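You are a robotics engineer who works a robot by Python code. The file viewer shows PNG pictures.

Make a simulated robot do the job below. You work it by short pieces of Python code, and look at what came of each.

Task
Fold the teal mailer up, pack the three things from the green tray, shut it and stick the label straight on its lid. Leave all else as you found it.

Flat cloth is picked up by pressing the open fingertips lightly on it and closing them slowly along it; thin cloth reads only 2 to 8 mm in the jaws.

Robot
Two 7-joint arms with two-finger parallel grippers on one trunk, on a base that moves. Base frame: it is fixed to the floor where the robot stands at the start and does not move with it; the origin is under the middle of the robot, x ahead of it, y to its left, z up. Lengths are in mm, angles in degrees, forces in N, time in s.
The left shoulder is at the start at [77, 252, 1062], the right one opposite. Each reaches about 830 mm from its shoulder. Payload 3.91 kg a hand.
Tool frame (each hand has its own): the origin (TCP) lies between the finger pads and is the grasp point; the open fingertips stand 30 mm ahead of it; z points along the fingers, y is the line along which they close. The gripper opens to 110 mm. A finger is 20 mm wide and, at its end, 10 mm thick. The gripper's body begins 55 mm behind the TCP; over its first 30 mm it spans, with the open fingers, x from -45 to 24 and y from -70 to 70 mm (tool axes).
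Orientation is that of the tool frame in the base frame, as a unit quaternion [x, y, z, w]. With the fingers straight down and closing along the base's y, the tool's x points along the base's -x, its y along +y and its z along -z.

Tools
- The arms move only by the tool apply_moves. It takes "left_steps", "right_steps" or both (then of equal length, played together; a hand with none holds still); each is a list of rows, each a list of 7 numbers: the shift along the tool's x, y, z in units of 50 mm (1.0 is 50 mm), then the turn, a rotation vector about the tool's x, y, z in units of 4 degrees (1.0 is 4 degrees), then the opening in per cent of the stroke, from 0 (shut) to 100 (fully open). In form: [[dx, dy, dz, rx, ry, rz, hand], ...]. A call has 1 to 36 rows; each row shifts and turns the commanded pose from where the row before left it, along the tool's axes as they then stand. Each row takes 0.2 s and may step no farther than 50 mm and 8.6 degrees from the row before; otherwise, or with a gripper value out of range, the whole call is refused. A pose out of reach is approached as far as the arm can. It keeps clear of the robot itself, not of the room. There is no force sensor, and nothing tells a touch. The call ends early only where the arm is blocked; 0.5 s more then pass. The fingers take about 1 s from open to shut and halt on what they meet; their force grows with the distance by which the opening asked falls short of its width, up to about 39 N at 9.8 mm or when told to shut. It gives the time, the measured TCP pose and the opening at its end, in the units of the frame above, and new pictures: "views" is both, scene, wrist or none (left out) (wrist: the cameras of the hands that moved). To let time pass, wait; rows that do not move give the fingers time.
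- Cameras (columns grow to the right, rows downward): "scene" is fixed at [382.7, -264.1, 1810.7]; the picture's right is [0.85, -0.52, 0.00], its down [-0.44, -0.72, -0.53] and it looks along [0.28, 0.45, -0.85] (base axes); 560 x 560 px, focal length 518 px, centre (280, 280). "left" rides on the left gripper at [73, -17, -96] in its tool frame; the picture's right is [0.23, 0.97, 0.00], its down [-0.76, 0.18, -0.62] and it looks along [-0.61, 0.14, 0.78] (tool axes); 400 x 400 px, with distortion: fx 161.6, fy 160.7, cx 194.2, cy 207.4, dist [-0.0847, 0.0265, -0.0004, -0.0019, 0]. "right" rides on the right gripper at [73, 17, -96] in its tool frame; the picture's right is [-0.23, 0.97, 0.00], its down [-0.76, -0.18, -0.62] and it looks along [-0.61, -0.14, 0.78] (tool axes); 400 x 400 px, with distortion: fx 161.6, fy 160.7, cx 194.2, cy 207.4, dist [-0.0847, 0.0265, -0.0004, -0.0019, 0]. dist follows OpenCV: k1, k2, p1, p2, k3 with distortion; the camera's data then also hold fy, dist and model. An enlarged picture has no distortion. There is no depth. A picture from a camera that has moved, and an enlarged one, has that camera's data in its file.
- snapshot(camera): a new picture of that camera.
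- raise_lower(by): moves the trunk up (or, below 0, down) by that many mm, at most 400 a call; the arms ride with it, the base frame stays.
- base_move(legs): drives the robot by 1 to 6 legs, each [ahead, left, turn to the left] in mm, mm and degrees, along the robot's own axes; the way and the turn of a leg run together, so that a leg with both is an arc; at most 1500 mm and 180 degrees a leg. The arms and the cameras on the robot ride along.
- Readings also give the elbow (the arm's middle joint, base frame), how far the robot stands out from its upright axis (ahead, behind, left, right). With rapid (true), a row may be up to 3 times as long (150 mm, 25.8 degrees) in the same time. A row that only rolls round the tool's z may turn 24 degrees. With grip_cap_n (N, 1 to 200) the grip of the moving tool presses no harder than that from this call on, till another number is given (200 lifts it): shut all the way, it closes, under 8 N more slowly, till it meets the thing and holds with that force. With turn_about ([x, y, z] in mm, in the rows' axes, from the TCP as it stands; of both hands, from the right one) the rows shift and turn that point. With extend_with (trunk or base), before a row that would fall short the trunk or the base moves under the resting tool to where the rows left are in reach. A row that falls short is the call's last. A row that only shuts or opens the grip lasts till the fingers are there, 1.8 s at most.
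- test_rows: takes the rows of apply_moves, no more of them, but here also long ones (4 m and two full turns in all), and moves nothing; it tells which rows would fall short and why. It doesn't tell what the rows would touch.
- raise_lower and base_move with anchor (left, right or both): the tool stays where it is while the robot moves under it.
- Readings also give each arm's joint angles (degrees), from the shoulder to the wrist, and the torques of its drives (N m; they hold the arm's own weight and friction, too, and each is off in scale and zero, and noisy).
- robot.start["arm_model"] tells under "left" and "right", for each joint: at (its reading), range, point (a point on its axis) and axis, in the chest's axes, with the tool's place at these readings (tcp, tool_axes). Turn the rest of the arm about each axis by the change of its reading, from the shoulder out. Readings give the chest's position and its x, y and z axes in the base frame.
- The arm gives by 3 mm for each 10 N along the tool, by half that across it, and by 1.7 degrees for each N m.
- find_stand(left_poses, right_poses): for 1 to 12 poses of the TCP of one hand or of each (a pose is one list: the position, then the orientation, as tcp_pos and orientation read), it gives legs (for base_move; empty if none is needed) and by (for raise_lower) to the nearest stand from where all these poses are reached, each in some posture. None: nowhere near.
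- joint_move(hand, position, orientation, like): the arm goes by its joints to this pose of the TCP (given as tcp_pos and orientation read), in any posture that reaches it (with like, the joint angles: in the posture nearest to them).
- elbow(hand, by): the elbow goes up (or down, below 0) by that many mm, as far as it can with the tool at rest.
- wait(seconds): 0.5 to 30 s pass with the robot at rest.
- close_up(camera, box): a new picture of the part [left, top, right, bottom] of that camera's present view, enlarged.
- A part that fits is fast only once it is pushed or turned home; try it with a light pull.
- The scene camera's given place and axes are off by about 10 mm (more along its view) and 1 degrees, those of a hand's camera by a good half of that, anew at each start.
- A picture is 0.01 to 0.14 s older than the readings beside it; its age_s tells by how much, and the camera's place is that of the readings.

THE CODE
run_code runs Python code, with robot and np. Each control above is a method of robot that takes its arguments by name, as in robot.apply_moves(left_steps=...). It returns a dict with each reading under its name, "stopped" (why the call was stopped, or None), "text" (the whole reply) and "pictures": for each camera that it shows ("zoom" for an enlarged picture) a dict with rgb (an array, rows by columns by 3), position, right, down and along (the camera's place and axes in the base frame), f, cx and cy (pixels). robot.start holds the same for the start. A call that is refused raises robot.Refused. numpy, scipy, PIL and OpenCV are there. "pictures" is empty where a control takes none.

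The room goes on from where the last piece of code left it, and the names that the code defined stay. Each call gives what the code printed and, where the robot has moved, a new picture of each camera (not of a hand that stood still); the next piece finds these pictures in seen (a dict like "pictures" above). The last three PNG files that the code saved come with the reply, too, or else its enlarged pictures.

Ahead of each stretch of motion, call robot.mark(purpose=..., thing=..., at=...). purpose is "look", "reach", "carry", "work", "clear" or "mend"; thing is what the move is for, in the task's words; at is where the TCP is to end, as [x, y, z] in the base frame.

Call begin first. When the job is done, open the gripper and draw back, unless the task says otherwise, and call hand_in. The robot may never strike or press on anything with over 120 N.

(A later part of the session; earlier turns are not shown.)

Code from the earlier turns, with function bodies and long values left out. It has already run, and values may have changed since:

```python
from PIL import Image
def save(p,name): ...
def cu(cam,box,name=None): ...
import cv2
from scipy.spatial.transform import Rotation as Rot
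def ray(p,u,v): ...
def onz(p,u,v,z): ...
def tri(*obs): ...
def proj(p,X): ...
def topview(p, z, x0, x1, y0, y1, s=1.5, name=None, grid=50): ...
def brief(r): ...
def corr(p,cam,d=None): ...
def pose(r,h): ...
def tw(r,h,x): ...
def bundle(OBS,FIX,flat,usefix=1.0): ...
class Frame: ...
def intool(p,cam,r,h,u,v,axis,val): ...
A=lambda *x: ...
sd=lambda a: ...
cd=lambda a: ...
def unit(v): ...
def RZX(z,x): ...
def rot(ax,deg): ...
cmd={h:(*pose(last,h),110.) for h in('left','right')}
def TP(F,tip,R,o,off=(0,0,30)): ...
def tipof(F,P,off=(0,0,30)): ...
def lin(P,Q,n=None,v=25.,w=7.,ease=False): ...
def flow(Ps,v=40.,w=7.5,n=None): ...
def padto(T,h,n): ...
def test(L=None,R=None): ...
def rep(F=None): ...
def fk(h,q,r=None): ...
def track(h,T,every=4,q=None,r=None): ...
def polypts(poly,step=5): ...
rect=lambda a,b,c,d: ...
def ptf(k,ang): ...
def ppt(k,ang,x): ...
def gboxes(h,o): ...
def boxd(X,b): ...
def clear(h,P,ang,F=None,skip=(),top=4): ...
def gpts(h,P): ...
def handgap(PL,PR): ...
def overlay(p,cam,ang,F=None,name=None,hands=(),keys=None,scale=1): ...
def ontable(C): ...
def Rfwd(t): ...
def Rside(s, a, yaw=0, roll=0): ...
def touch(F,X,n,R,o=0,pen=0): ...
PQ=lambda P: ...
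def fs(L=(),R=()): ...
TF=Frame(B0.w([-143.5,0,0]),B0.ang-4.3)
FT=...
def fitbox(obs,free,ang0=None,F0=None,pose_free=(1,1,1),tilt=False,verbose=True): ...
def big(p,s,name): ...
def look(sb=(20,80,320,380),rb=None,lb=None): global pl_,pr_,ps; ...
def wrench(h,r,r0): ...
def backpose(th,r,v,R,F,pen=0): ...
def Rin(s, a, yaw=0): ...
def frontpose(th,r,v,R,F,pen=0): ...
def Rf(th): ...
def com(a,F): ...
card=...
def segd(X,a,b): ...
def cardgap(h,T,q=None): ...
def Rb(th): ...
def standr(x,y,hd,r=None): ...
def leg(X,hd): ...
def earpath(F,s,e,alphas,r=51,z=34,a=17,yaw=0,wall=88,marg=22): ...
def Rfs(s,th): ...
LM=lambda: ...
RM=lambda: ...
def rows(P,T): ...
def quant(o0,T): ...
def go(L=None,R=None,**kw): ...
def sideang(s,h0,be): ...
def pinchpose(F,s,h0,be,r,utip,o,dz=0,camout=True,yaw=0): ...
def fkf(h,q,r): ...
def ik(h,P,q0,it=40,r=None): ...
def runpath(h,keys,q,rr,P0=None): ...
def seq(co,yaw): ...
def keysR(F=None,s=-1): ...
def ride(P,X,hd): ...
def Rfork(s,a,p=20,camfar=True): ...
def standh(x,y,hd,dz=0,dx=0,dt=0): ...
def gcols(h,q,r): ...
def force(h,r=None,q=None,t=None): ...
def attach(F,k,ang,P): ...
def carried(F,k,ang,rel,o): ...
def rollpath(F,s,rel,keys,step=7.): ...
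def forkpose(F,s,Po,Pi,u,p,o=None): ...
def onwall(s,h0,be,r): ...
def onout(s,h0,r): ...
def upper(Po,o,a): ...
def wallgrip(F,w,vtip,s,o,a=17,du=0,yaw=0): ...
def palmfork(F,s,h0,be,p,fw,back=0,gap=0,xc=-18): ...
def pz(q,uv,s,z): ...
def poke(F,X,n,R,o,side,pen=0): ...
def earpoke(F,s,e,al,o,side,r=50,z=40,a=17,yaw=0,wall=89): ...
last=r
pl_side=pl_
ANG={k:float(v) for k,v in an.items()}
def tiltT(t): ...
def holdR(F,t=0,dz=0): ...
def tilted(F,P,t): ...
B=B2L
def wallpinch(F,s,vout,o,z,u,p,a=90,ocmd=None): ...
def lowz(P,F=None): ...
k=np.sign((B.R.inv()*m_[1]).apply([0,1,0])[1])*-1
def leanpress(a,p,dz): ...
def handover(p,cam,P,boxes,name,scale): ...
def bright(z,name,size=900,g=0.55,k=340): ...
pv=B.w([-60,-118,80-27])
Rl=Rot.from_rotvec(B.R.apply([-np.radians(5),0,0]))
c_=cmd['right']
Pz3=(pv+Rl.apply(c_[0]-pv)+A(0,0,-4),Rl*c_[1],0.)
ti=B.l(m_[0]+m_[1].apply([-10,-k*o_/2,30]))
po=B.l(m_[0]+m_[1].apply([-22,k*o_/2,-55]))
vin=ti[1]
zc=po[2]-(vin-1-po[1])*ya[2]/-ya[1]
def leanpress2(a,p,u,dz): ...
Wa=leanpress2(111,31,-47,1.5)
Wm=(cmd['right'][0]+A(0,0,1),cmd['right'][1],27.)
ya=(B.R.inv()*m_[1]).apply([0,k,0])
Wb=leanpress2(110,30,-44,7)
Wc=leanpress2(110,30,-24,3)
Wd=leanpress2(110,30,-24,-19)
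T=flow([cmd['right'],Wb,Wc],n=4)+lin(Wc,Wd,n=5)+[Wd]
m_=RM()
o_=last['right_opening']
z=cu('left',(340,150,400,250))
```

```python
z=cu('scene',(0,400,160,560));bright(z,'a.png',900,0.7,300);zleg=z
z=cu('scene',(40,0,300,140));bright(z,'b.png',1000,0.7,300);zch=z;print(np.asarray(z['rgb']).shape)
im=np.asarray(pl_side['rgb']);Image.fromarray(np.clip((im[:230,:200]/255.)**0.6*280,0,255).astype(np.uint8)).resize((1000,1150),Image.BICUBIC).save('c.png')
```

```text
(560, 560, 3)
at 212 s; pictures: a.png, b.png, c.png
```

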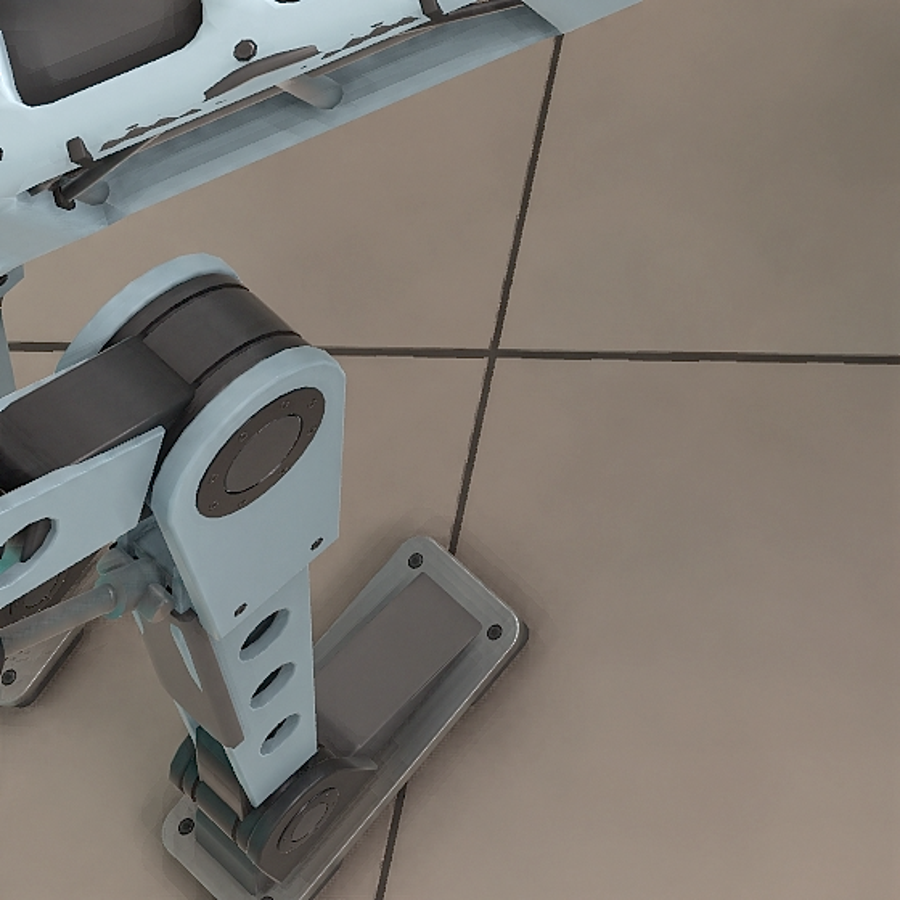

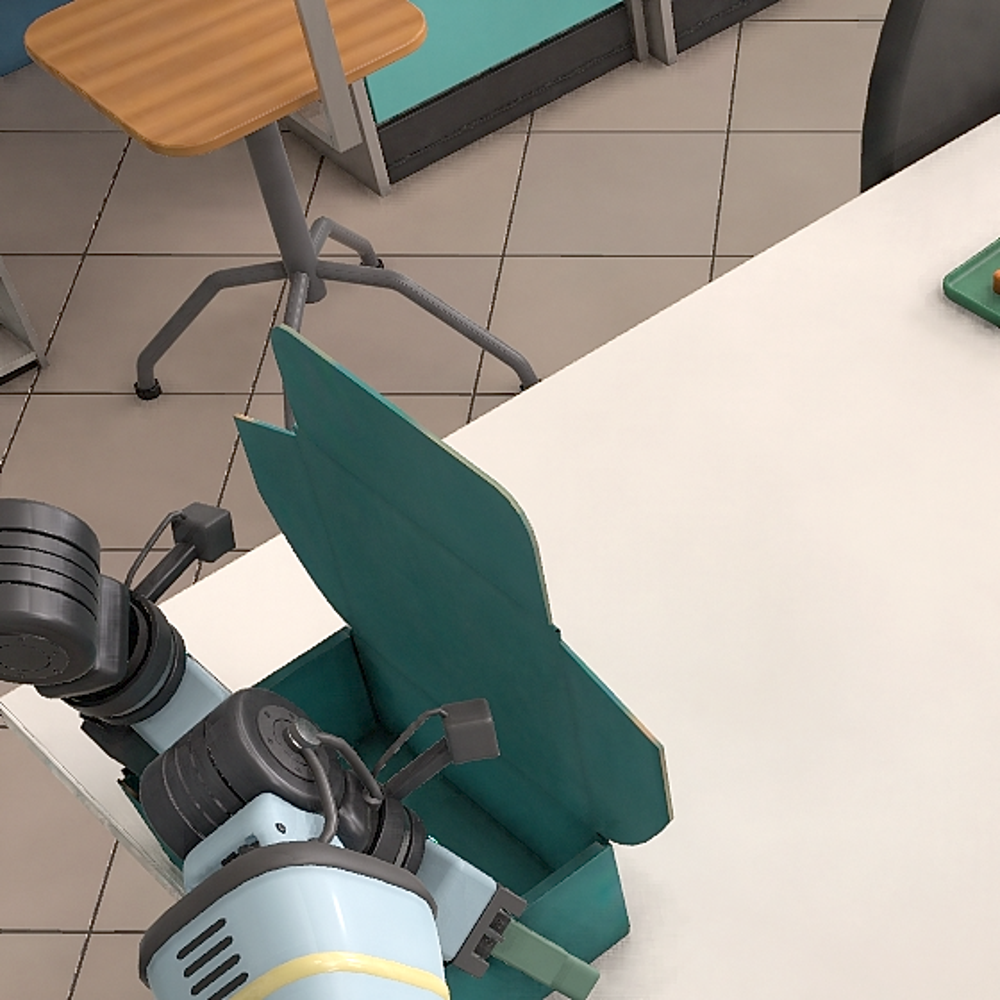

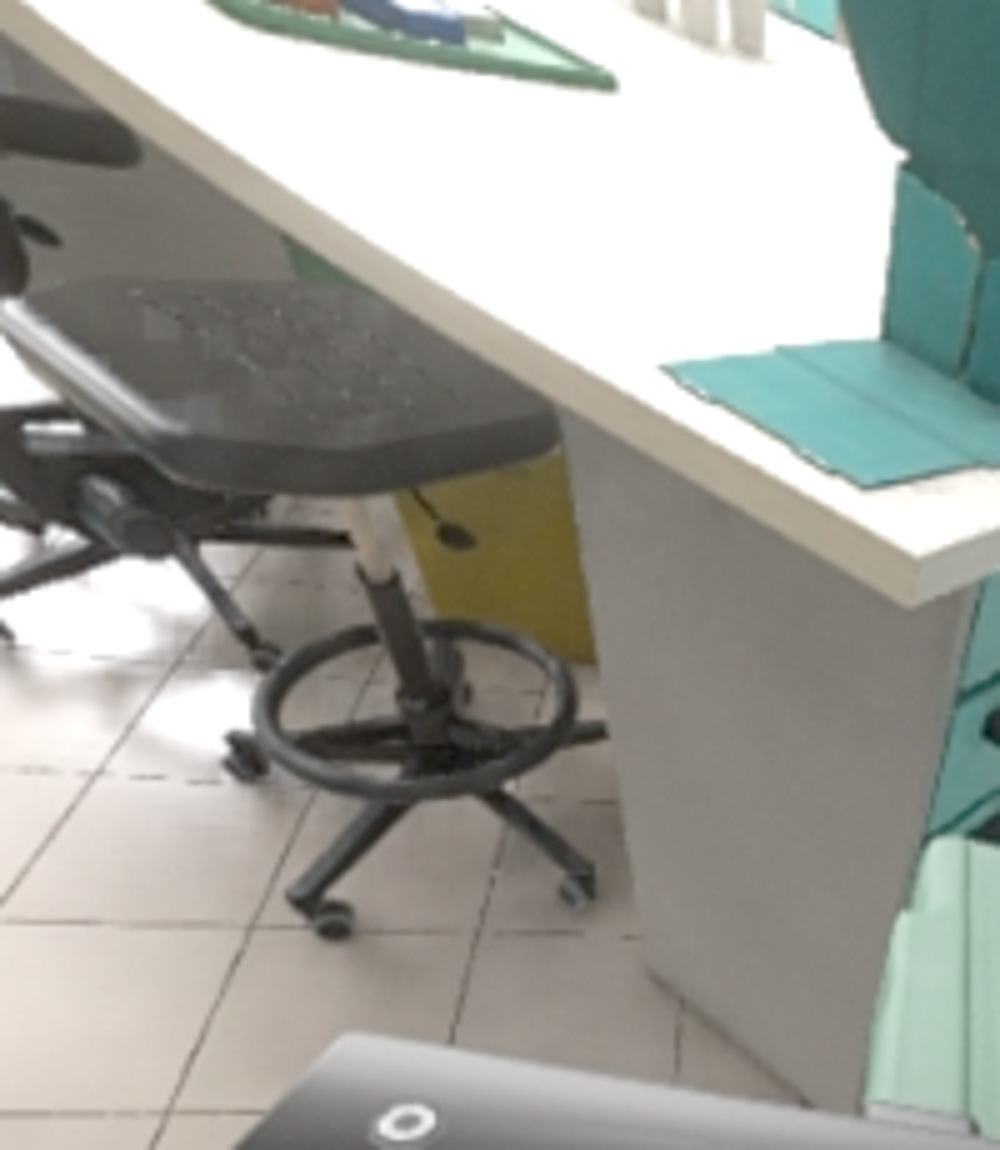

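```python
ql=corr(pl_side,'left')
def onh(q,uv,s,z): return TF.l(onz(q,uv[0]/s,uv[1]/s,z)).round()[:2]
print('chair casters',[onh(ql,p,5,0) for p in((333,938),(248,782),(577,907),(265,672))],'hub',onh(ql,(430,765),5,110))
print('cabinet corner',onh(ql,(648,968),5,0),onh(ql,(815,1108),5,0))
for zz in(600,650,700): print('seat',zz,[onh(ql,p,5,zz) for p in((170,440),(350,455),(555,415),(5,300))])
qs=corr(zch,'scene');s=1000/560
print('stool feet',[onh(qs,p,s,0) for p in((148,398),(533,392),(375,270))],'hub',onh(qs,(303,275),s,170),'far cabinet',onh(qs,(385,195),s,0),onh(qs,(665,62),s,0),'shelf',onh(qs,(42,365),s,0))
for zz in(550,650): print('stool seat',zz,[onh(qs,p,s,zz) for p in((170,150),(425,30),(28,40))])
for zz in(900,1000,1100): print('chair back',zz,[onh(qs,p,s,zz) for p in((862,190),(885,10))])
x0,y0,h0=last['robot x, y, heading'];RB=Frame(A(x0,y0,0),h0);qg=corr(zleg,'scene');s=900/560
print('toes',[RB.l(onz(qg,p[0]/s,p[1]/s,20)).round() for p in((420,537),(527,628),(165,825))])
o1,d1=ray(qg,262/s,450/s);o2,d2=ray(ql,608/2.2,497/2.2)
for zz in(350,400,450,500): print('knee',zz,RB.l(o1+d1*(zz-o1[2])/d1[2]).round(),RB.l(o2+d2*(zz-o2[2])/d2[2]).round())
print('robot in TF',TF.l([x0,y0,903]).round(),h0-TF.ang)
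```

```text
chair casters [array([842., 452.]), array([1222.,  370.]), array([659., 164.]), array([1478.,  205.])] hub [952. 187.]
cabinet corner [490. 166.] [139. 168.]
seat 600 [array([901., 319.]), array([821., 197.]), array([826., -51.]), array([1192.,  304.])]
seat 650 [array([781., 351.]), array([709., 243.]), array([713.,  23.]), array([1039.,  338.])]
seat 700 [array([660., 384.]), array([597., 289.]), array([601.,  96.]), array([887., 373.])]
stool feet [array([ 623., 1727.]), array([1015., 1357.]), array([1019., 1741.])] hub [ 831. 1571.] far cabinet [1138. 1883.] [1672. 1859.] shelf [ 553. 1896.]
stool seat 550 [array([ 620., 1330.]), array([ 957., 1325.]), array([ 620., 1633.])]
stool seat 650 [array([ 556., 1168.]), array([ 867., 1164.]), array([ 557., 1447.])]
chair back 900 [array([748., 342.]), array([933., 512.])]
chair back 1000 [array([647., 226.]), array([811., 378.])]
chair back 1100 [array([545., 111.]), array([689., 244.])]
toes [array([101., -66.,  20.]), array([  98., -153.,   20.]), array([-84., -53.,  20.])]
knee 350 [ 106. -113.  350.] [  62. -175.  350.]
knee 400 [ 109. -138.  400.] [  93. -130.  400.]
knee 450 [ 112. -162.  450.] [124. -84. 450.]
knee 500 [ 115. -186.  500.] [155. -39. 500.]
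robot in TF [-564.   46.    0.] 14.035231785732488
at 212 s; pictures: none, as the robot has not moved
```

```python
ps=cu('scene',(60,70,260,270));big(ps,1.6,'a.png')
ANG.update(sideang(1,90,180));ANG.update(sideang(-1,90,180));ANG.update(feL=90,beL=90,feR=90,beR=90,front=89,back=88.5)
overlay(ps,'scene',ANG,B,'b.png',scale=1.6)
S1=TF.w([320,605,0]);hS1=TF.ang-90;lg=leg(S1,hS1);print(lg)
x0,y0,h0=last['robot x, y, heading']
for t in np.linspace(0,1,7):
    dh=lg[2]*t;d=rot([0,0,1],h0+dh/2).apply([lg[0]*t,lg[1]*t,0])*np.sinc(np.radians(dh/2)/np.pi);X=TF.l(A(x0,y0,903)+d)
    print(X[:2].round(),round(h0+dh-TF.ang),'to table',round(np.hypot(max(-X[0],0),max(X[1]-335,0))))
```

```text
[407.02677659481543, 1134.108826966717, -104.03523178573249]
[-564.   46.] 14 to table 564
[-515.  240.] -3 to table 515
[-410.  410.] -21 to table 417
[-259.  541.] -38 to table 331
[-75. 622.] -55 to table 296
[124. 643.] -73 to table 308
[320. 605.] -90 to table 270
at 212 s; pictures: a.png, b.png
```

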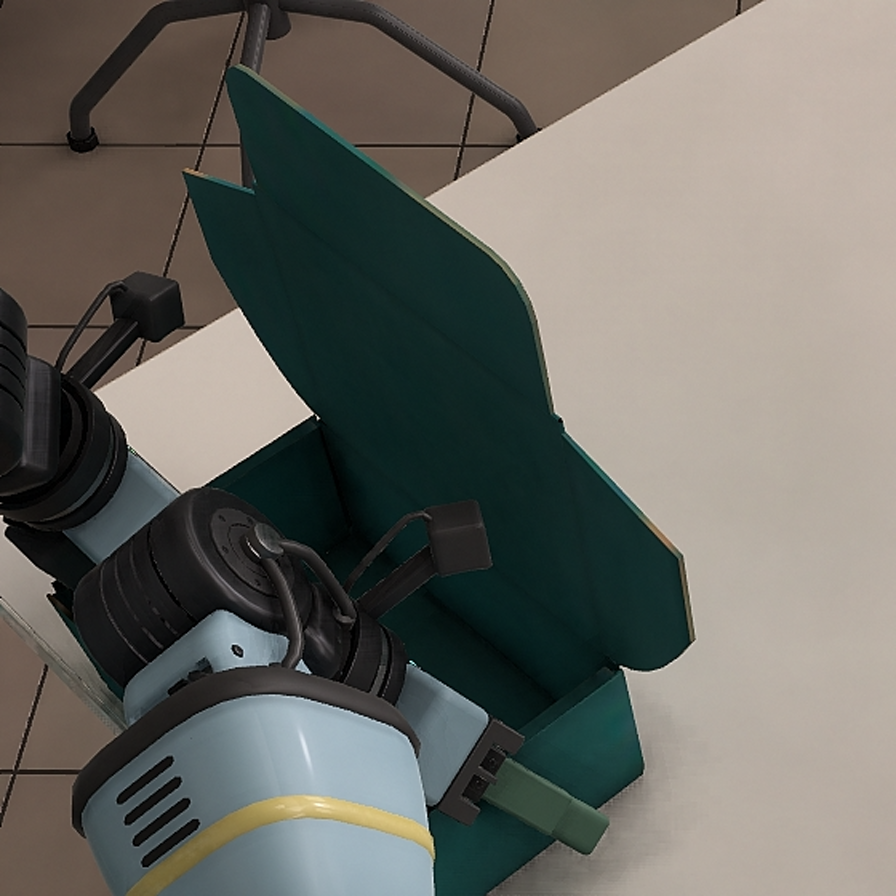

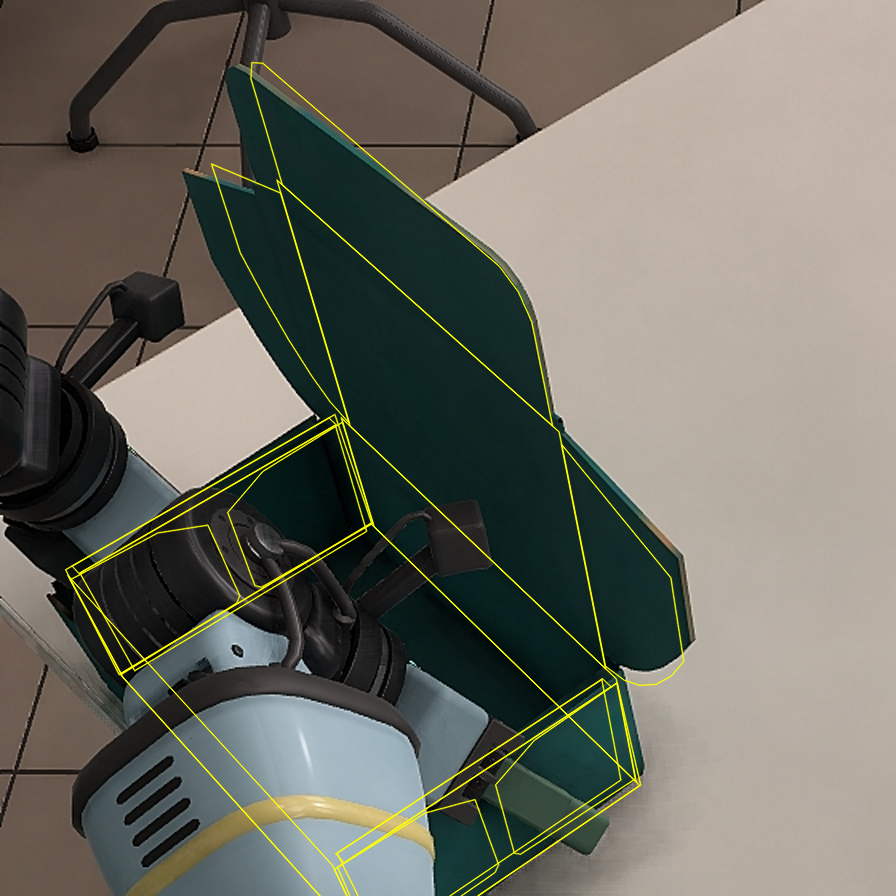

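```python
import inspect
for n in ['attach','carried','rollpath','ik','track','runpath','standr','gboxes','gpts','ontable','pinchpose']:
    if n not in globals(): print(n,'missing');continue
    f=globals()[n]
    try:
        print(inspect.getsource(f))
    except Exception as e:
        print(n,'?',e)
print(FT)
print({k:v for k,v in last.items() if k not in('text','pictures')})
r0=robot.snapshot(camera='scene');big(r0['pictures']['scene'],1.8,'a.png')
```

```text
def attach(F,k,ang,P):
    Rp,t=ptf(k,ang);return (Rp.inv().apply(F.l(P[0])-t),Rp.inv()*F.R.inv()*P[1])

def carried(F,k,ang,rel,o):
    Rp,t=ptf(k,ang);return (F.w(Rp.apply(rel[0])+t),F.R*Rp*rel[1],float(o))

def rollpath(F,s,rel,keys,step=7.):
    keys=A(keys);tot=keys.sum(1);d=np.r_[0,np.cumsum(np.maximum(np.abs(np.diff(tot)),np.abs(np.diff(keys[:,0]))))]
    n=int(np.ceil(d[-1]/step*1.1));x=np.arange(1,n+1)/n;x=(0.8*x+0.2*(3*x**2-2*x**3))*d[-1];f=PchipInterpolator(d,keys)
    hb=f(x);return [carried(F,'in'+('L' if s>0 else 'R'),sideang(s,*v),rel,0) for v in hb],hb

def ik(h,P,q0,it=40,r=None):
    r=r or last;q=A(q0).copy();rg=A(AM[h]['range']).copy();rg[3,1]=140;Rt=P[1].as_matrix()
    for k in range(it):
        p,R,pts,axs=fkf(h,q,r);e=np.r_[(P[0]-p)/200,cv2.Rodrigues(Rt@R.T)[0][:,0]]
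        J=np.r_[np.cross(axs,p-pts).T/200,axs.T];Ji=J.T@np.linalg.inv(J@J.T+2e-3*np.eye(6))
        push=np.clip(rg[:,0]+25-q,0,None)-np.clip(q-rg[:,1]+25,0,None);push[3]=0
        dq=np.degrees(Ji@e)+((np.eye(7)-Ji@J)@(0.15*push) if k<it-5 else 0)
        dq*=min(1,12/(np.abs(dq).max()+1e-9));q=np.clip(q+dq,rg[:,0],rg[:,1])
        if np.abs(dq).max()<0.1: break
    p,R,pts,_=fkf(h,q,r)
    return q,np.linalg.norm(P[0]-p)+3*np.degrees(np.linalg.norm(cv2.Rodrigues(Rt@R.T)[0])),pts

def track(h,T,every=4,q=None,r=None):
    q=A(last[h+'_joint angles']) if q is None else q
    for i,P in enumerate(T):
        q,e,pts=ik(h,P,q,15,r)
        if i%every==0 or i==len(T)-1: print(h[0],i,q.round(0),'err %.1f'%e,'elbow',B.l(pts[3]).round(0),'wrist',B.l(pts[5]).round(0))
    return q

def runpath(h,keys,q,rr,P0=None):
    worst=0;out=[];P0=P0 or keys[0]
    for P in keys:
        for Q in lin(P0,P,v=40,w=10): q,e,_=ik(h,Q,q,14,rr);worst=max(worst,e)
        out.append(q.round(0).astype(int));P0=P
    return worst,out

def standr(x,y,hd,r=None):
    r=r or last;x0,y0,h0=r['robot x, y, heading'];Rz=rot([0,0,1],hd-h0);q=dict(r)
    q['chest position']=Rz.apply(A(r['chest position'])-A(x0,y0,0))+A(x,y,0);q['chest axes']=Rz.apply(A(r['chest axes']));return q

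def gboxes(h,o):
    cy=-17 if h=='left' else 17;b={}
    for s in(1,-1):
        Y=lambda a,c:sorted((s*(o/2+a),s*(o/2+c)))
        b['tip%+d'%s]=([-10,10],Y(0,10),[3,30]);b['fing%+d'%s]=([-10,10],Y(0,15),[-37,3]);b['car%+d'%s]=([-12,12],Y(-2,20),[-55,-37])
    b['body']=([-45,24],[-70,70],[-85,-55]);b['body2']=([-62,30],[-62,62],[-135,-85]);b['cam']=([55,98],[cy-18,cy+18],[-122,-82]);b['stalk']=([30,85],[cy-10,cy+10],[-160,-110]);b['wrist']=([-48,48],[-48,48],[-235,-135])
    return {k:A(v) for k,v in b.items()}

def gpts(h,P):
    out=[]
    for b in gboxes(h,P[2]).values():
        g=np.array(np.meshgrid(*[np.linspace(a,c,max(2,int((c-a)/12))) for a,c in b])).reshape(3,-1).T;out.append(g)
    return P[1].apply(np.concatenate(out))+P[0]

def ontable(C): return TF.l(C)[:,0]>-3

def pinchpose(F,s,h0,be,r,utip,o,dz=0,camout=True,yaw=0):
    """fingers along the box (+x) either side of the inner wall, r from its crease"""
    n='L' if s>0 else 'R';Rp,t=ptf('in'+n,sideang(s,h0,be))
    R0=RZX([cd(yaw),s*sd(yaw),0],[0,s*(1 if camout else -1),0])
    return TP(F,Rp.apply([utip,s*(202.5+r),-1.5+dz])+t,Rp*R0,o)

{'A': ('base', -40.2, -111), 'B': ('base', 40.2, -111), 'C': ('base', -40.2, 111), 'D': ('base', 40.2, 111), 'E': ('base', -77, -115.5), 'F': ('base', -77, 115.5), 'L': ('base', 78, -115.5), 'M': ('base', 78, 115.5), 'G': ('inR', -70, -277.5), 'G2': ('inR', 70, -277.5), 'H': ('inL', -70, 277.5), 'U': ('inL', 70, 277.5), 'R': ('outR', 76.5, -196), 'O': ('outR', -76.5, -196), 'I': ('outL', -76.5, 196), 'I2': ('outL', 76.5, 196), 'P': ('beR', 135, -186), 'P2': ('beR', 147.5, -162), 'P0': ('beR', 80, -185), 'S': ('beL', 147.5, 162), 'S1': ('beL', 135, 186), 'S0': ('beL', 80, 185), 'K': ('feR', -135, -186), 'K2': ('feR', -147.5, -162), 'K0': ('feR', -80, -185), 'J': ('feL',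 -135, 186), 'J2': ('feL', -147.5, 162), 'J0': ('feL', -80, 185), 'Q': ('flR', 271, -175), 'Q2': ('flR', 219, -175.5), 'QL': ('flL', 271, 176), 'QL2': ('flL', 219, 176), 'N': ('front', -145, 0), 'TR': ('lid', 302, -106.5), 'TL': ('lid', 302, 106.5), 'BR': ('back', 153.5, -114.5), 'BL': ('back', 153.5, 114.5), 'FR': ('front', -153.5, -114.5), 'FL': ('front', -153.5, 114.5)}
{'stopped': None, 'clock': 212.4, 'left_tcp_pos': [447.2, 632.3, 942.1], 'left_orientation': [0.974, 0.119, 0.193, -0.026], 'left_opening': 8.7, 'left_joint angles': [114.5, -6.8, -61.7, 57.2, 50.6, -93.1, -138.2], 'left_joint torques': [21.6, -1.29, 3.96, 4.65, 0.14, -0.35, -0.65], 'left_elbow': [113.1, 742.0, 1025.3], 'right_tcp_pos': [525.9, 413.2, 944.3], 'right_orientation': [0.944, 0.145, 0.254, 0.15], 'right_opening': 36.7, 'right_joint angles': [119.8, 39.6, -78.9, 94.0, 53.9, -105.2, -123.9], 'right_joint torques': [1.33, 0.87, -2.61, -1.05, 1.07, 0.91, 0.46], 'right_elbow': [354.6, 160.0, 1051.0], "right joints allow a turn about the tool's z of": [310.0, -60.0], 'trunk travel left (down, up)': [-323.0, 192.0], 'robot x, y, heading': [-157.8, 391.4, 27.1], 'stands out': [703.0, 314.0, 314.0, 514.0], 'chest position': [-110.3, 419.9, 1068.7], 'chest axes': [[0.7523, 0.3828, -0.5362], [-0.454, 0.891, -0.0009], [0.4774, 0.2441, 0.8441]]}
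at 212 s; pictures: a.png
```

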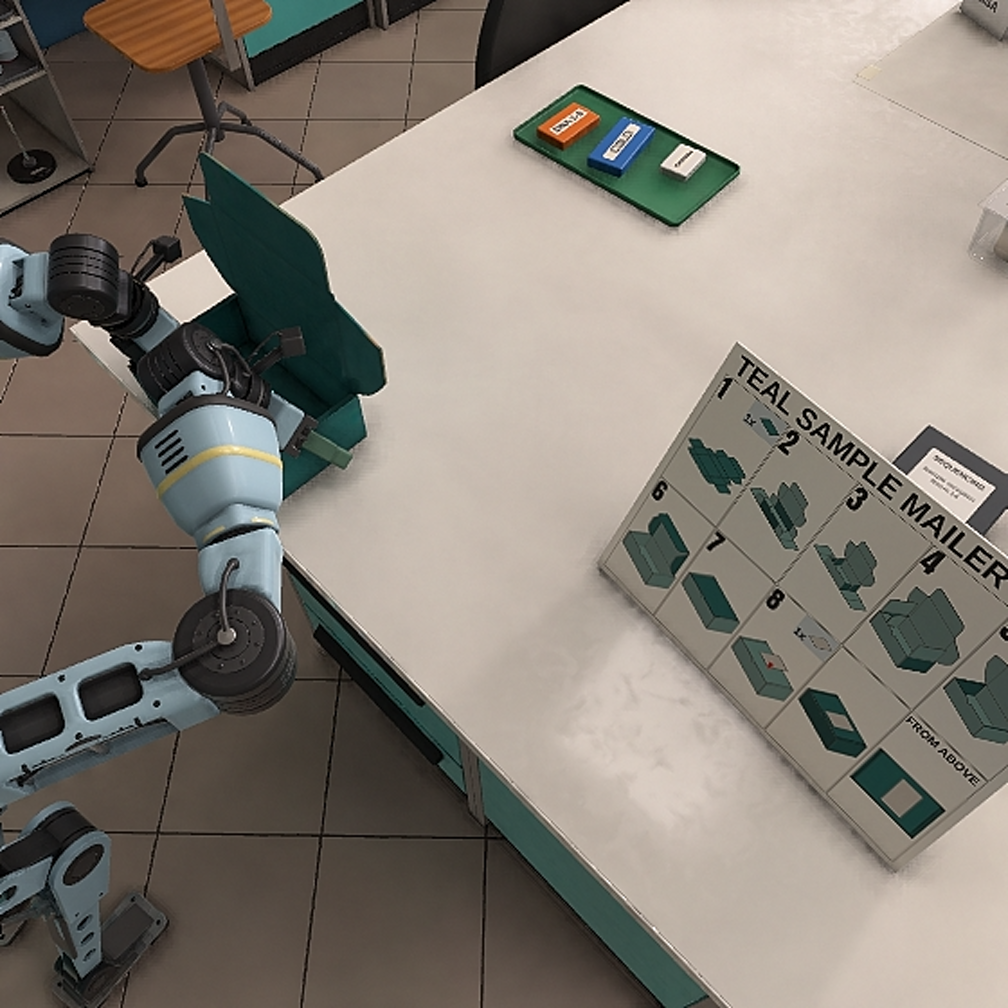

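```python
p=cu('scene',(320,260,560,500));big(p,1.8,'a.png')
p=cu('scene',(380,330,540,490));big(p,1.8,'b.png')
p=cu('scene',(470,220,560,310));big(p,1.6,'c.png')
rep();print(force('right'),force('left'))
print(cmd['right'][2],cmd['left'][2])
```

```text
left tip [ -3.5 116.2  11.4] err [-2.2 -0.1 -1. ] rot [0.  0.7 1.3] open 8.7 J [ 114   -7  -62   57   51  -93 -138] elb [-321.  288.  122.]
right tip [  33.5 -123.9   16.5] err [-3.2  1.9 15.8] rot [-0.9  2.   0.2] open 36.7 J [ 120   40  -79   94   54 -105 -124] elb [-198. -329.  148.]
t 212.4 chest [-110.3, 419.9, 1068.7]
(array([-7.3,  0.2, 31.1]), array([-16.12,   0.66, -10.53,  -1.38,   1.09,   0.95,   0.46])) (array([ 5.4, -1. , -3.9]), array([ 2.27, -0.14, -1.81,  1.78, -0.01, -0.55, -0.65]))
36.469318741849406 0.0
at 212 s; pictures: a.png, b.png, c.png
```

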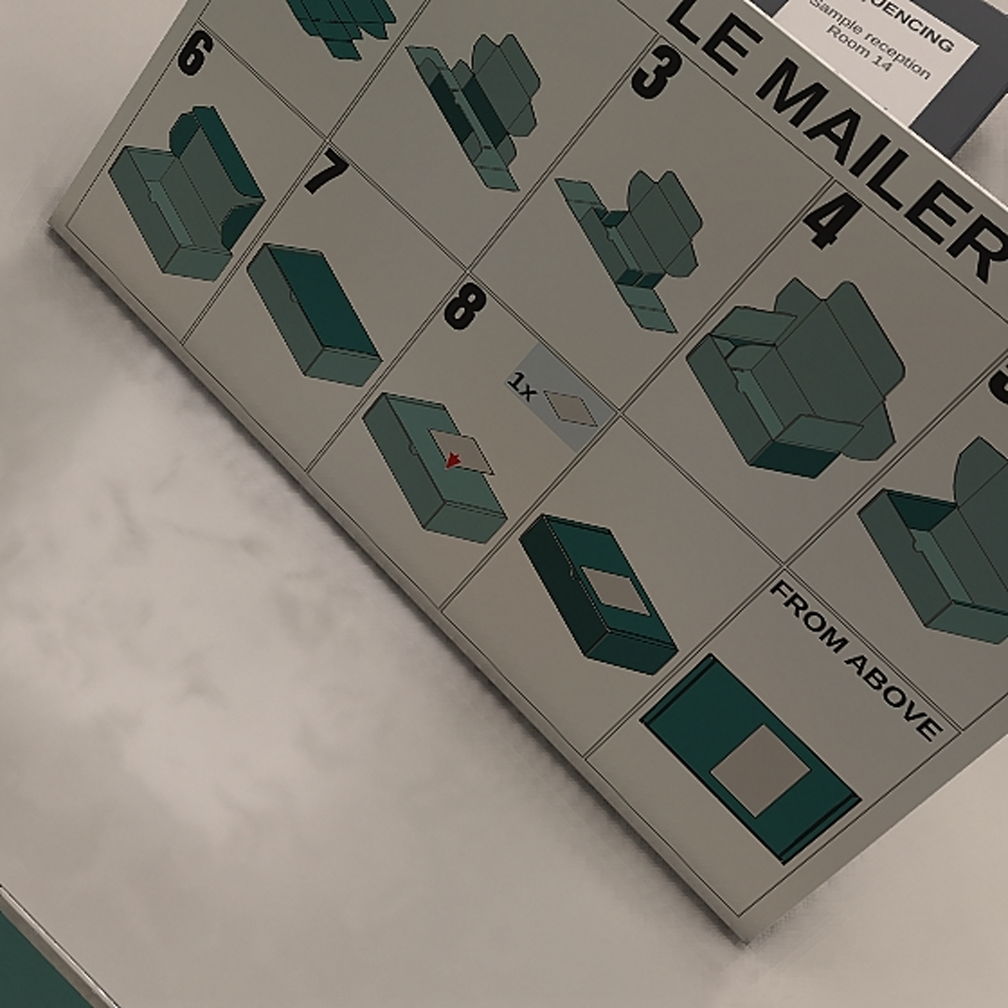

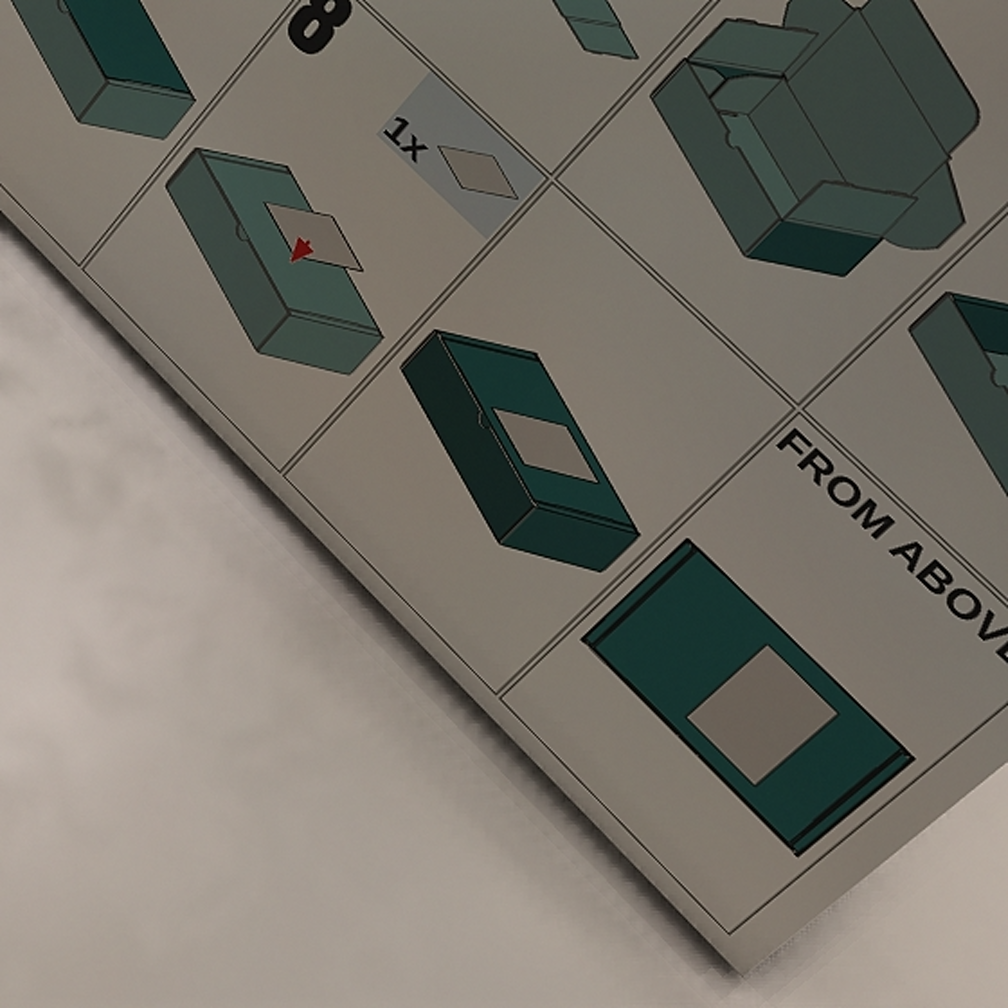

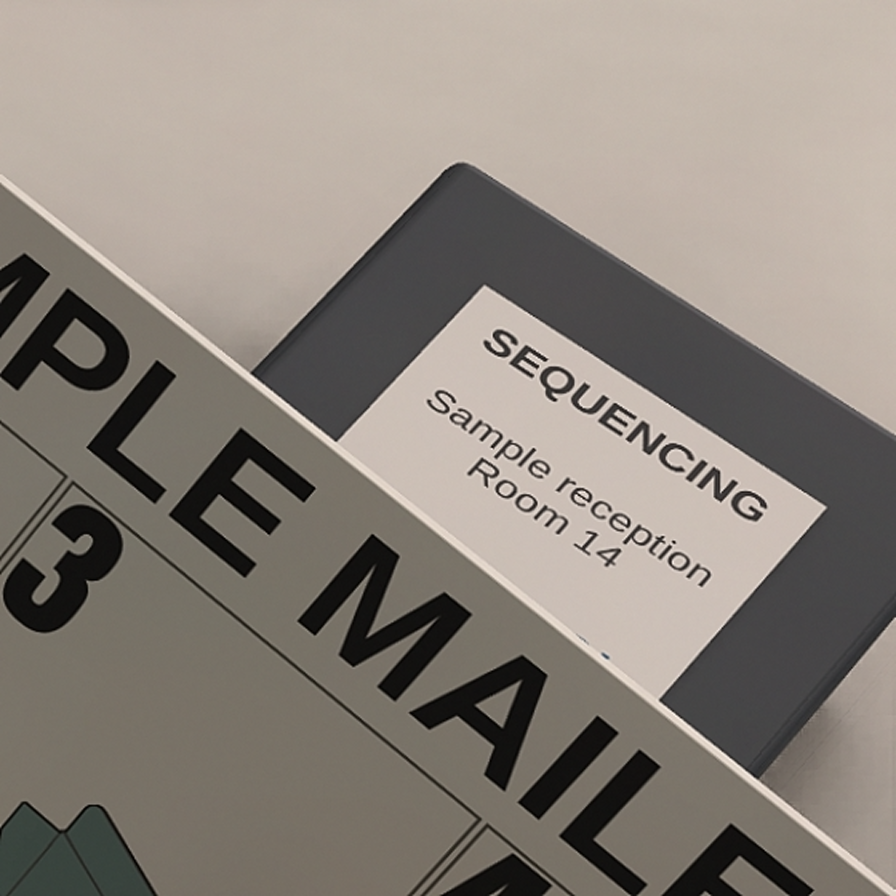

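```python
src=np.float32([(688,539),(914,758),(798,855),(582,638)])
dst=np.float32([(77.5,119),(77.5,-119),(-77.5,-119),(-77.5,119)])
H=cv2.getPerspectiveTransform(src,dst)
print(cv2.perspectiveTransform(np.float32([[(765,644),(838,712),(755,786),(686,716)]]),H).round(1))
look(sb=(60,60,260,280),rb=(0,0,400,400),lb=(0,0,400,400))
print(card)
```

```text
[[[ 55.   18.5]
  [ 57.3 -56.7]
  [-58.1 -58.1]
  [-57.4  17.6]]]
[[ 728.04  128.19  900.  ]
 [ 729.8   115.24  900.  ]
 [ 731.57  102.29  900.  ]
 ...
 [ 909.63  -70.71 1163.  ]
 [ 911.4   -83.66 1163.  ]
 [ 913.16  -96.6  1163.  ]]
at 212 s; pictures: a.png, b.png, c.png
```

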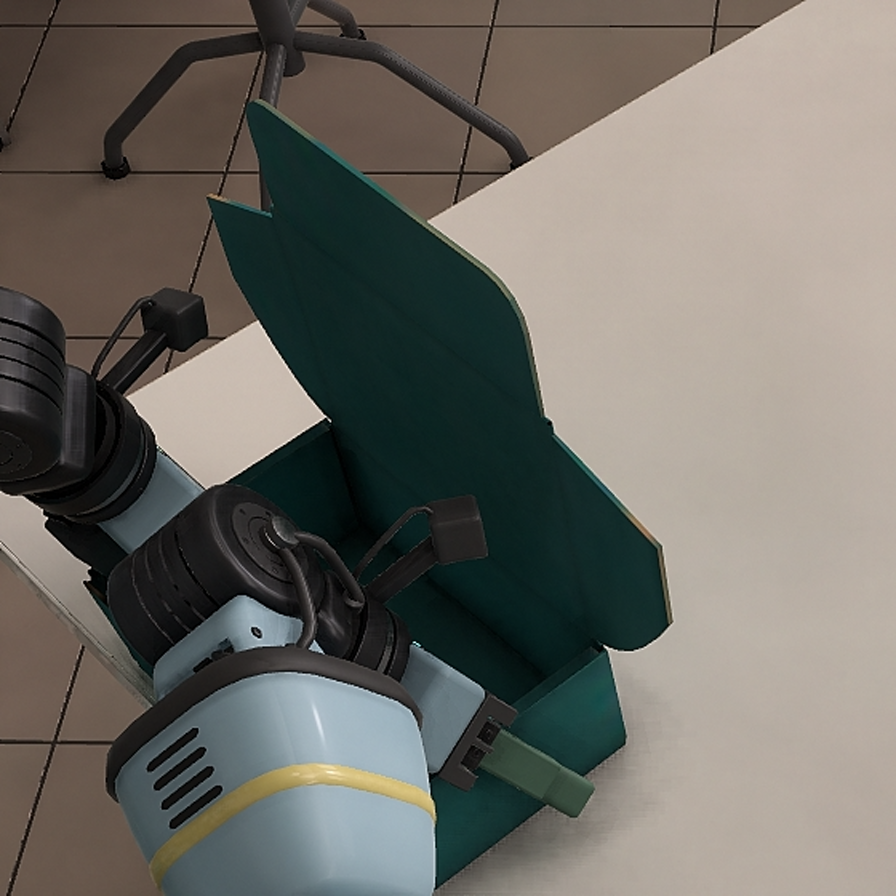

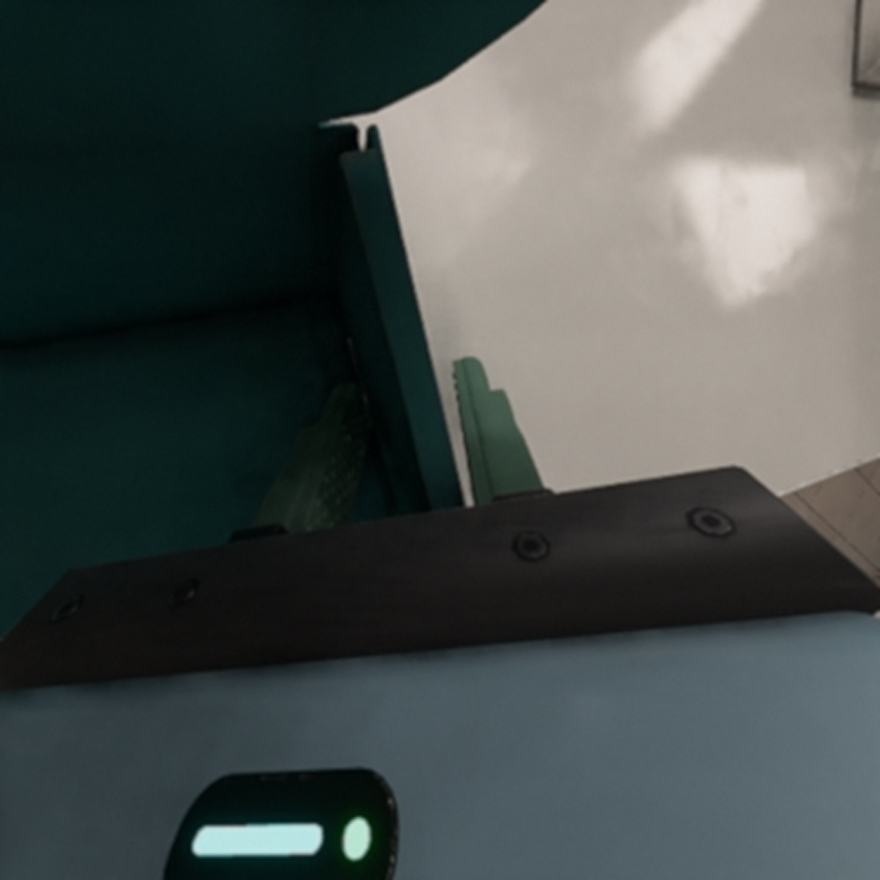

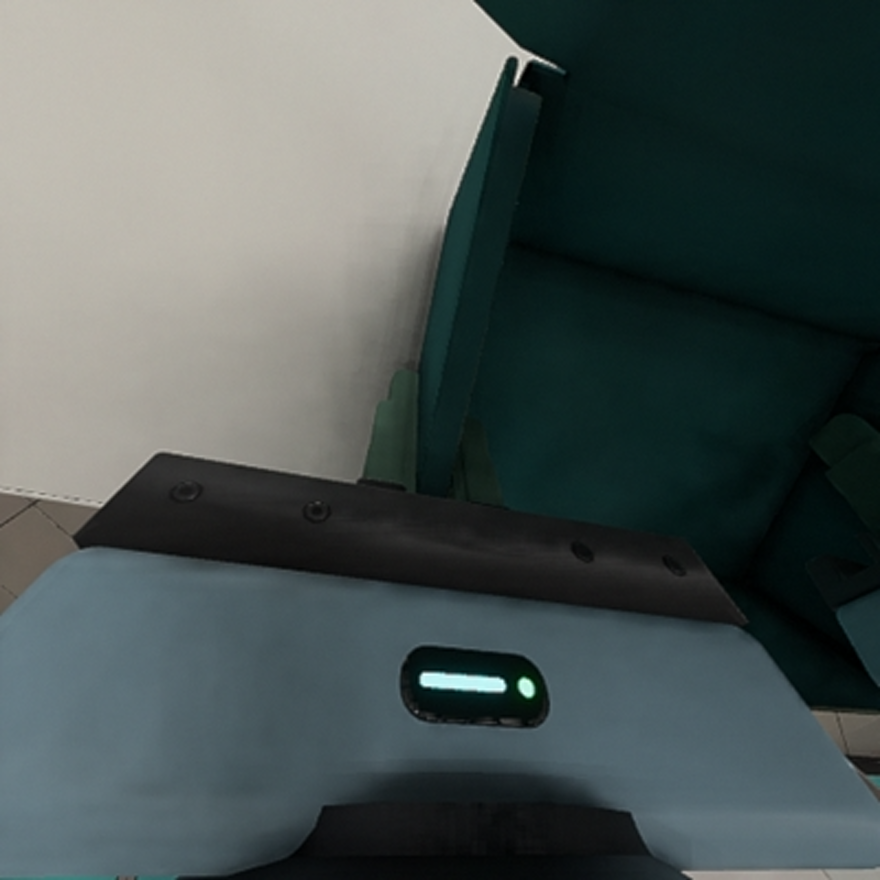

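```python
obs=[('scene',ps,1.6,{'R':(608,650),('outR',76.5,-119,-2.5):(625,742),'Q':(659,547),'Q2':(670,623),'QL':(208,197),'TR':(551,428),'TL':(271,213),'I2':(326,422)})]
F1,a1=fitbox(obs,['back','lid','flL','flR'],ANG)
overlay(ps,'scene',a1,F1,'a.png',scale=1.6)
print(F1.l(LM()[0]),tipof(F1,LM()),tipof(F1,RM()))
print(np.degrees((F1.R.inv()*LM()[1]*Rfork(1,90,25).inv()).as_rotvec()))
```

```text
s R 1.7; s ('outR', 76.5, -119, -2.5) 1.5; s Q 0.5; s Q2 1.2; s QL 0.1; s TR 1.9; s TL 1.6; s I2 0.9; 
frame in TF [88.8 26.8  0. ] yaw 2.07 dz,pitch,roll [ 0.  0. -0.] {'back': 89.6, 'front': 89.0, 'lid': -1.4, 'flR': -1.5, 'flL': -1.9, 'beL': 90.0, 'beR': 90.0, 'outR': 90.0, 'outL': 90.0, 'feL': 90.0, 'feR': 90.0, 'spR': 90.0, 'inR': 90.0, 'spL': 90.0, 'inL': 90.0}
[ -5.26 117.73  39.1 ] [  6.2  117.63  11.37] [  27.01 -124.5    16.53]
[ 0.3   2.55 -1.15]
at 212 s; pictures: a.png
```

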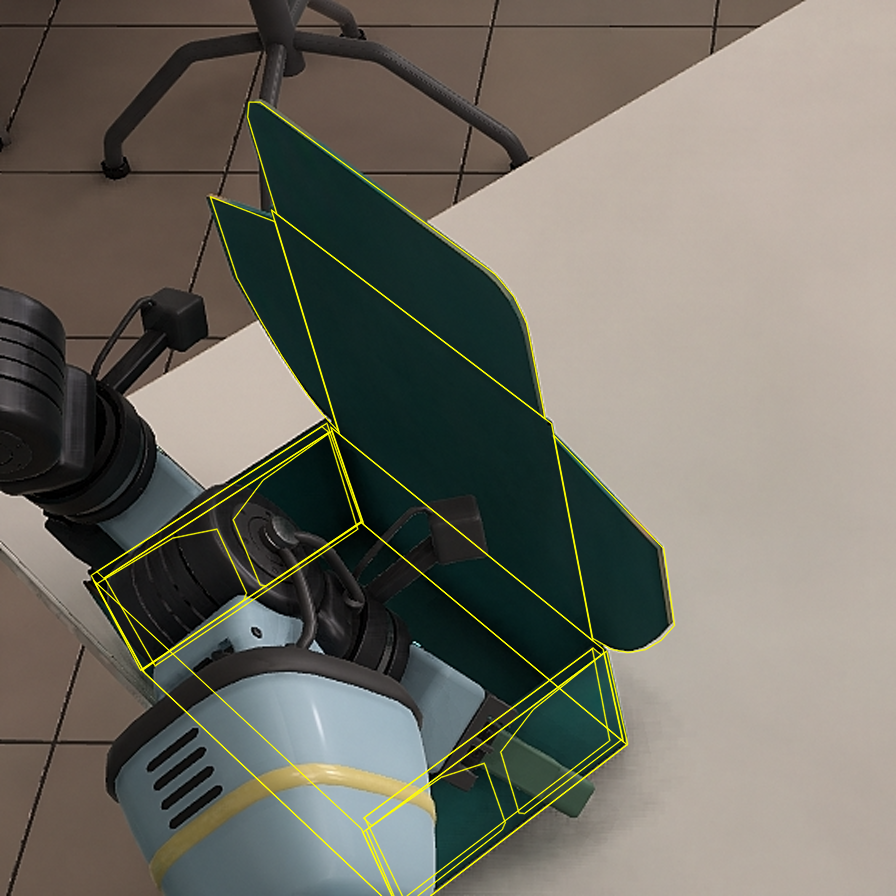

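```python
B=F1;ANG=a1
def RF(r=None):
    x,y,h=(r or last)['robot x, y, heading'];return Frame(A(x,y,903.),h)
Rb=RF()
relbox=(B.l(LM()[0]),B.R.inv()*LM()[1])   # left hand in the box frame
def holdbox(F,dz=0): return (F.w(relbox[0]+A(0,0,dz)),F.R*relbox[1],0.)
PR=RM();c=cmd['right'];t0=tipof(B,PR);R0=B.R.inv()*c[1]
k1=TP(B,t0+A(2,2,3),R0,44)
k2=TP(B,t0+A(0,4,45),R0,50)
k3=TP(B,t0+A(-12,2,95),Rfork(-1,100,33),50)
k4=TP(B,A(-45,-200,150),Rfork(-1,88,45),50)
k5=TP(Rb,A(450,-320,200),rot([0,0,1],20)*Rfork(-1,90,60),50)
TR_=flow([c,k1,k2,k3,k4,k5],v=38)
print(len(TR_),[tipof(B,P).round(0) for P in TR_])
Fc=Frame(Rb.w([540,10,0]),Rb.ang)
print('box now in robot frame',Rb.l(B.c),B.ang-Rb.ang)
Fm=Frame(B.c+(Fc.c-B.c)*0.12,B.ang+(Fc.ang-B.ang)*0.1)
TLm=flow([cmd['left'],holdbox(B,15),holdbox(Fm,40),holdbox(Fc,50)],v=28)
n0=7
TL_=[cmd['left']]*n0+TLm
print(len(TL_))
for i,P in enumerate(TR_): print(i,clear('right',P,ANG,top=2),handgap(TL_[min(i,len(TL_)-1)],P))
track('right',TR_);track('left',TL_)
print(test(L=TL_,R=TR_))
```

```text
13 [array([  29., -122.,   26.]), array([  28., -121.,   54.]), array([  24., -120.,   84.]), array([  16., -122.,  111.]), array([   1., -141.,  126.]), array([ -20., -175.,  137.]), array([ -41., -199.,  147.]), array([ -57., -199.,  158.]), array([ -75., -197.,  168.]), array([ -93., -193.,  178.]), array([-111., -188.,  186.]), array([-129., -183.,  194.]), array([-146., -177.,  200.])]
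box now in robot frame [ 629.06 -177.41    0.  ] -11.961557984446983
18
0 [(-4.2, 'body2', 'front'), (-0.4, 'body', 'inR')] (55.6, 'wrist')
1 [(10.8, 'tip-1', 'inR'), (14.1, 'tip-1', 'beR')] (54.0, 'wrist')
2 [(12.9, 'tip-1', 'inR'), (13.5, 'tip-1', 'spR')] (77.3, 'body')
3 [(25.3, 'tip-1', 'inR'), (25.3, 'tip-1', 'spR')] (93.9, 'body')
4 [(37.4, 'tip-1', 'inR'), (37.4, 'tip-1', 'spR')] (120.4, 'body')
5 [(55.1, 'tip-1', 'spR'), (55.2, 'tip-1', 'outR')] (163.6, 'body')
6 [(77.5, 'tip-1', 'outR'), (77.5, 'tip-1', 'spR')] (193.9, 'body')
7 [(87.3, 'tip-1', 'outR'), (87.3, 'tip-1', 'spR')] (201.4, 'body')
8 [(95.8, 'tip-1', 'outR'), (96.3, 'tip-1', 'spR')] (217.8, 'body')
9 [(107.0, 'tip-1', 'outR'), (108.1, 'tip-1', 'spR')] (234.5, 'tip-1')
10 [(120.3, 'tip-1', 'outR'), (121.8, 'tip-1', 'front')] (245.4, 'tip-1')
11 [(134.5, 'tip-1', 'outR'), (135.7, 'tip-1', 'front')] (256.4, 'tip-1')
12 [(147.6, 'tip-1', 'outR'), (148.7, 'tip-1', 'front')] (266.6, 'tip-1')
r 0 [ 123.   40.  -83.   95.   56. -103. -121.] err 0.0 elbow [-224. -318.  164.] wrist [-77. -50. 205.]
r 4 [ 139.   53.  -86.  106.   69.  -93. -120.] err 0.0 elbow [-270. -383.  221.] wrist [-130. -120.  301.]
r 8 [ 141.   79.  -78.  128.   74.  -78. -127.] err 0.0 elbow [-381. -482.  190.] wrist [-240. -234.  309.]
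r 12 [ 144.   93.  -74.  138.   88.  -63. -148.] err 0.0 elbow [-453. -510.  168.] wrist [-307. -278.  310.]
l 0 [ 115.   -6.  -63.   57.   52.  -92. -139.] err 0.0 elbow [-301.  314.  128.] wrist [-78. 120. 215.]
l 4 [ 117.   -6.  -66.   57.   55.  -90. -138.] err 0.0 elbow [-301.  318.  135.] wrist [-78. 120. 215.]
l 8 [ 121.   -3.  -68.   61.   61.  -94. -134.] err 0.0 elbow [-301.  333.  158.] wrist [-89. 129. 250.]
l 12 [ 125.   13.  -75.   84.   70.  -96. -120.] err 0.0 elbow [-321.  424.  176.] wrist [-145.  185.  262.]
l 16 [ 131.   30.  -82.  104.   79.  -94. -109.] err 0.0 elbow [-371.  508.  204.] wrist [-212.  250.  265.]
l 17 [ 132.   34.  -83.  108.   80.  -93. -107.] err 0.0 elbow [-385.  524.  209.] wrist [-227.  265.  265.]
every row is in reach
at 212 s; pictures: scene
```

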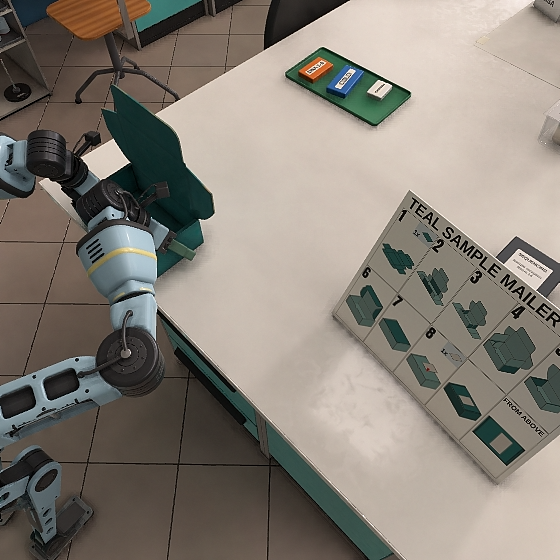

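```python
k4=TP(B,A(-25,-185,140),Rfork(-1,90,42),50)
k5=TP(Rb,A(540,-350,190),rot([0,0,1],20)*Rfork(-1,90,55),50)
TR_=flow([c,k1,k2,k3,k4,k5],v=32)
print(len(TR_),[tipof(B,P).round(0).tolist() for P in TR_])
print(min(clear('right',P,ANG,top=1)[0] for P in TR_[1:]))
track('right',TR_,every=6)
robot.mark(purpose='clear',thing='teal mailer',at=[float(x) for x in k5[0]])
r=go(R=TR_)
print(force('left'))
look(sb=(60,60,260,280),lb=(0,0,400,400))
```

```text
14 [[29.0, -122.0, 20.0], [28.0, -121.0, 42.0], [27.0, -120.0, 66.0], [22.0, -120.0, 93.0], [14.0, -123.0, 113.0], [1.0, -143.0, 124.0], [-15.0, -170.0, 132.0], [-26.0, -185.0, 141.0], [-32.0, -188.0, 150.0], [-38.0, -190.0, 159.0], [-42.0, -190.0, 168.0], [-46.0, -190.0, 176.0], [-49.0, -189.0, 183.0], [-51.0, -187.0, 190.0]]
(8.1, 'body2', 'front')
r 0 [ 123.   40.  -83.   95.   55. -102. -121.] err 0.0 elbow [-224. -318.  161.] wrist [-76. -50. 199.]
r 6 [ 140.   61.  -86.  113.   70.  -89. -119.] err 0.0 elbow [-300. -419.  215.] wrist [-154. -161.  302.]
r 12 [ 140.   80.  -79.  120.   84.  -65. -152.] err 0.0 elbow [-388. -485.  187.] wrist [-205. -272.  315.]
r 13 [ 140.   82.  -79.  119.   88.  -62. -158.] err 0.0 elbow [-393. -488.  185.] wrist [-204. -283.  316.]
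left tip [  6.4 117.2  11.1] err [-2.1  0.  -1.3] rot [-0.1  0.4 -0.3] open 8.7 J [ 114   -6  -62   58   51  -92 -139] elb [-299.  314.  123.]
right tip [ -54.4 -184.   188.3] err [-3.3  3.7 -1.8] rot [-1.2 -0.9  0. ] open 49.8 J [ 121   81  -58  121   84  -65 -157] elb [-382. -488.  174.]
t 216.1 chest [-108.6, 419.5, 1071.4]
(array([ 1.4, -1. , -1. ]), array([ 0.99,  0.56, -2.11,  1.16, -0.4 , -0.01,  0.13]))
at 216 s; pictures: scene, right, a.png, c.png
```

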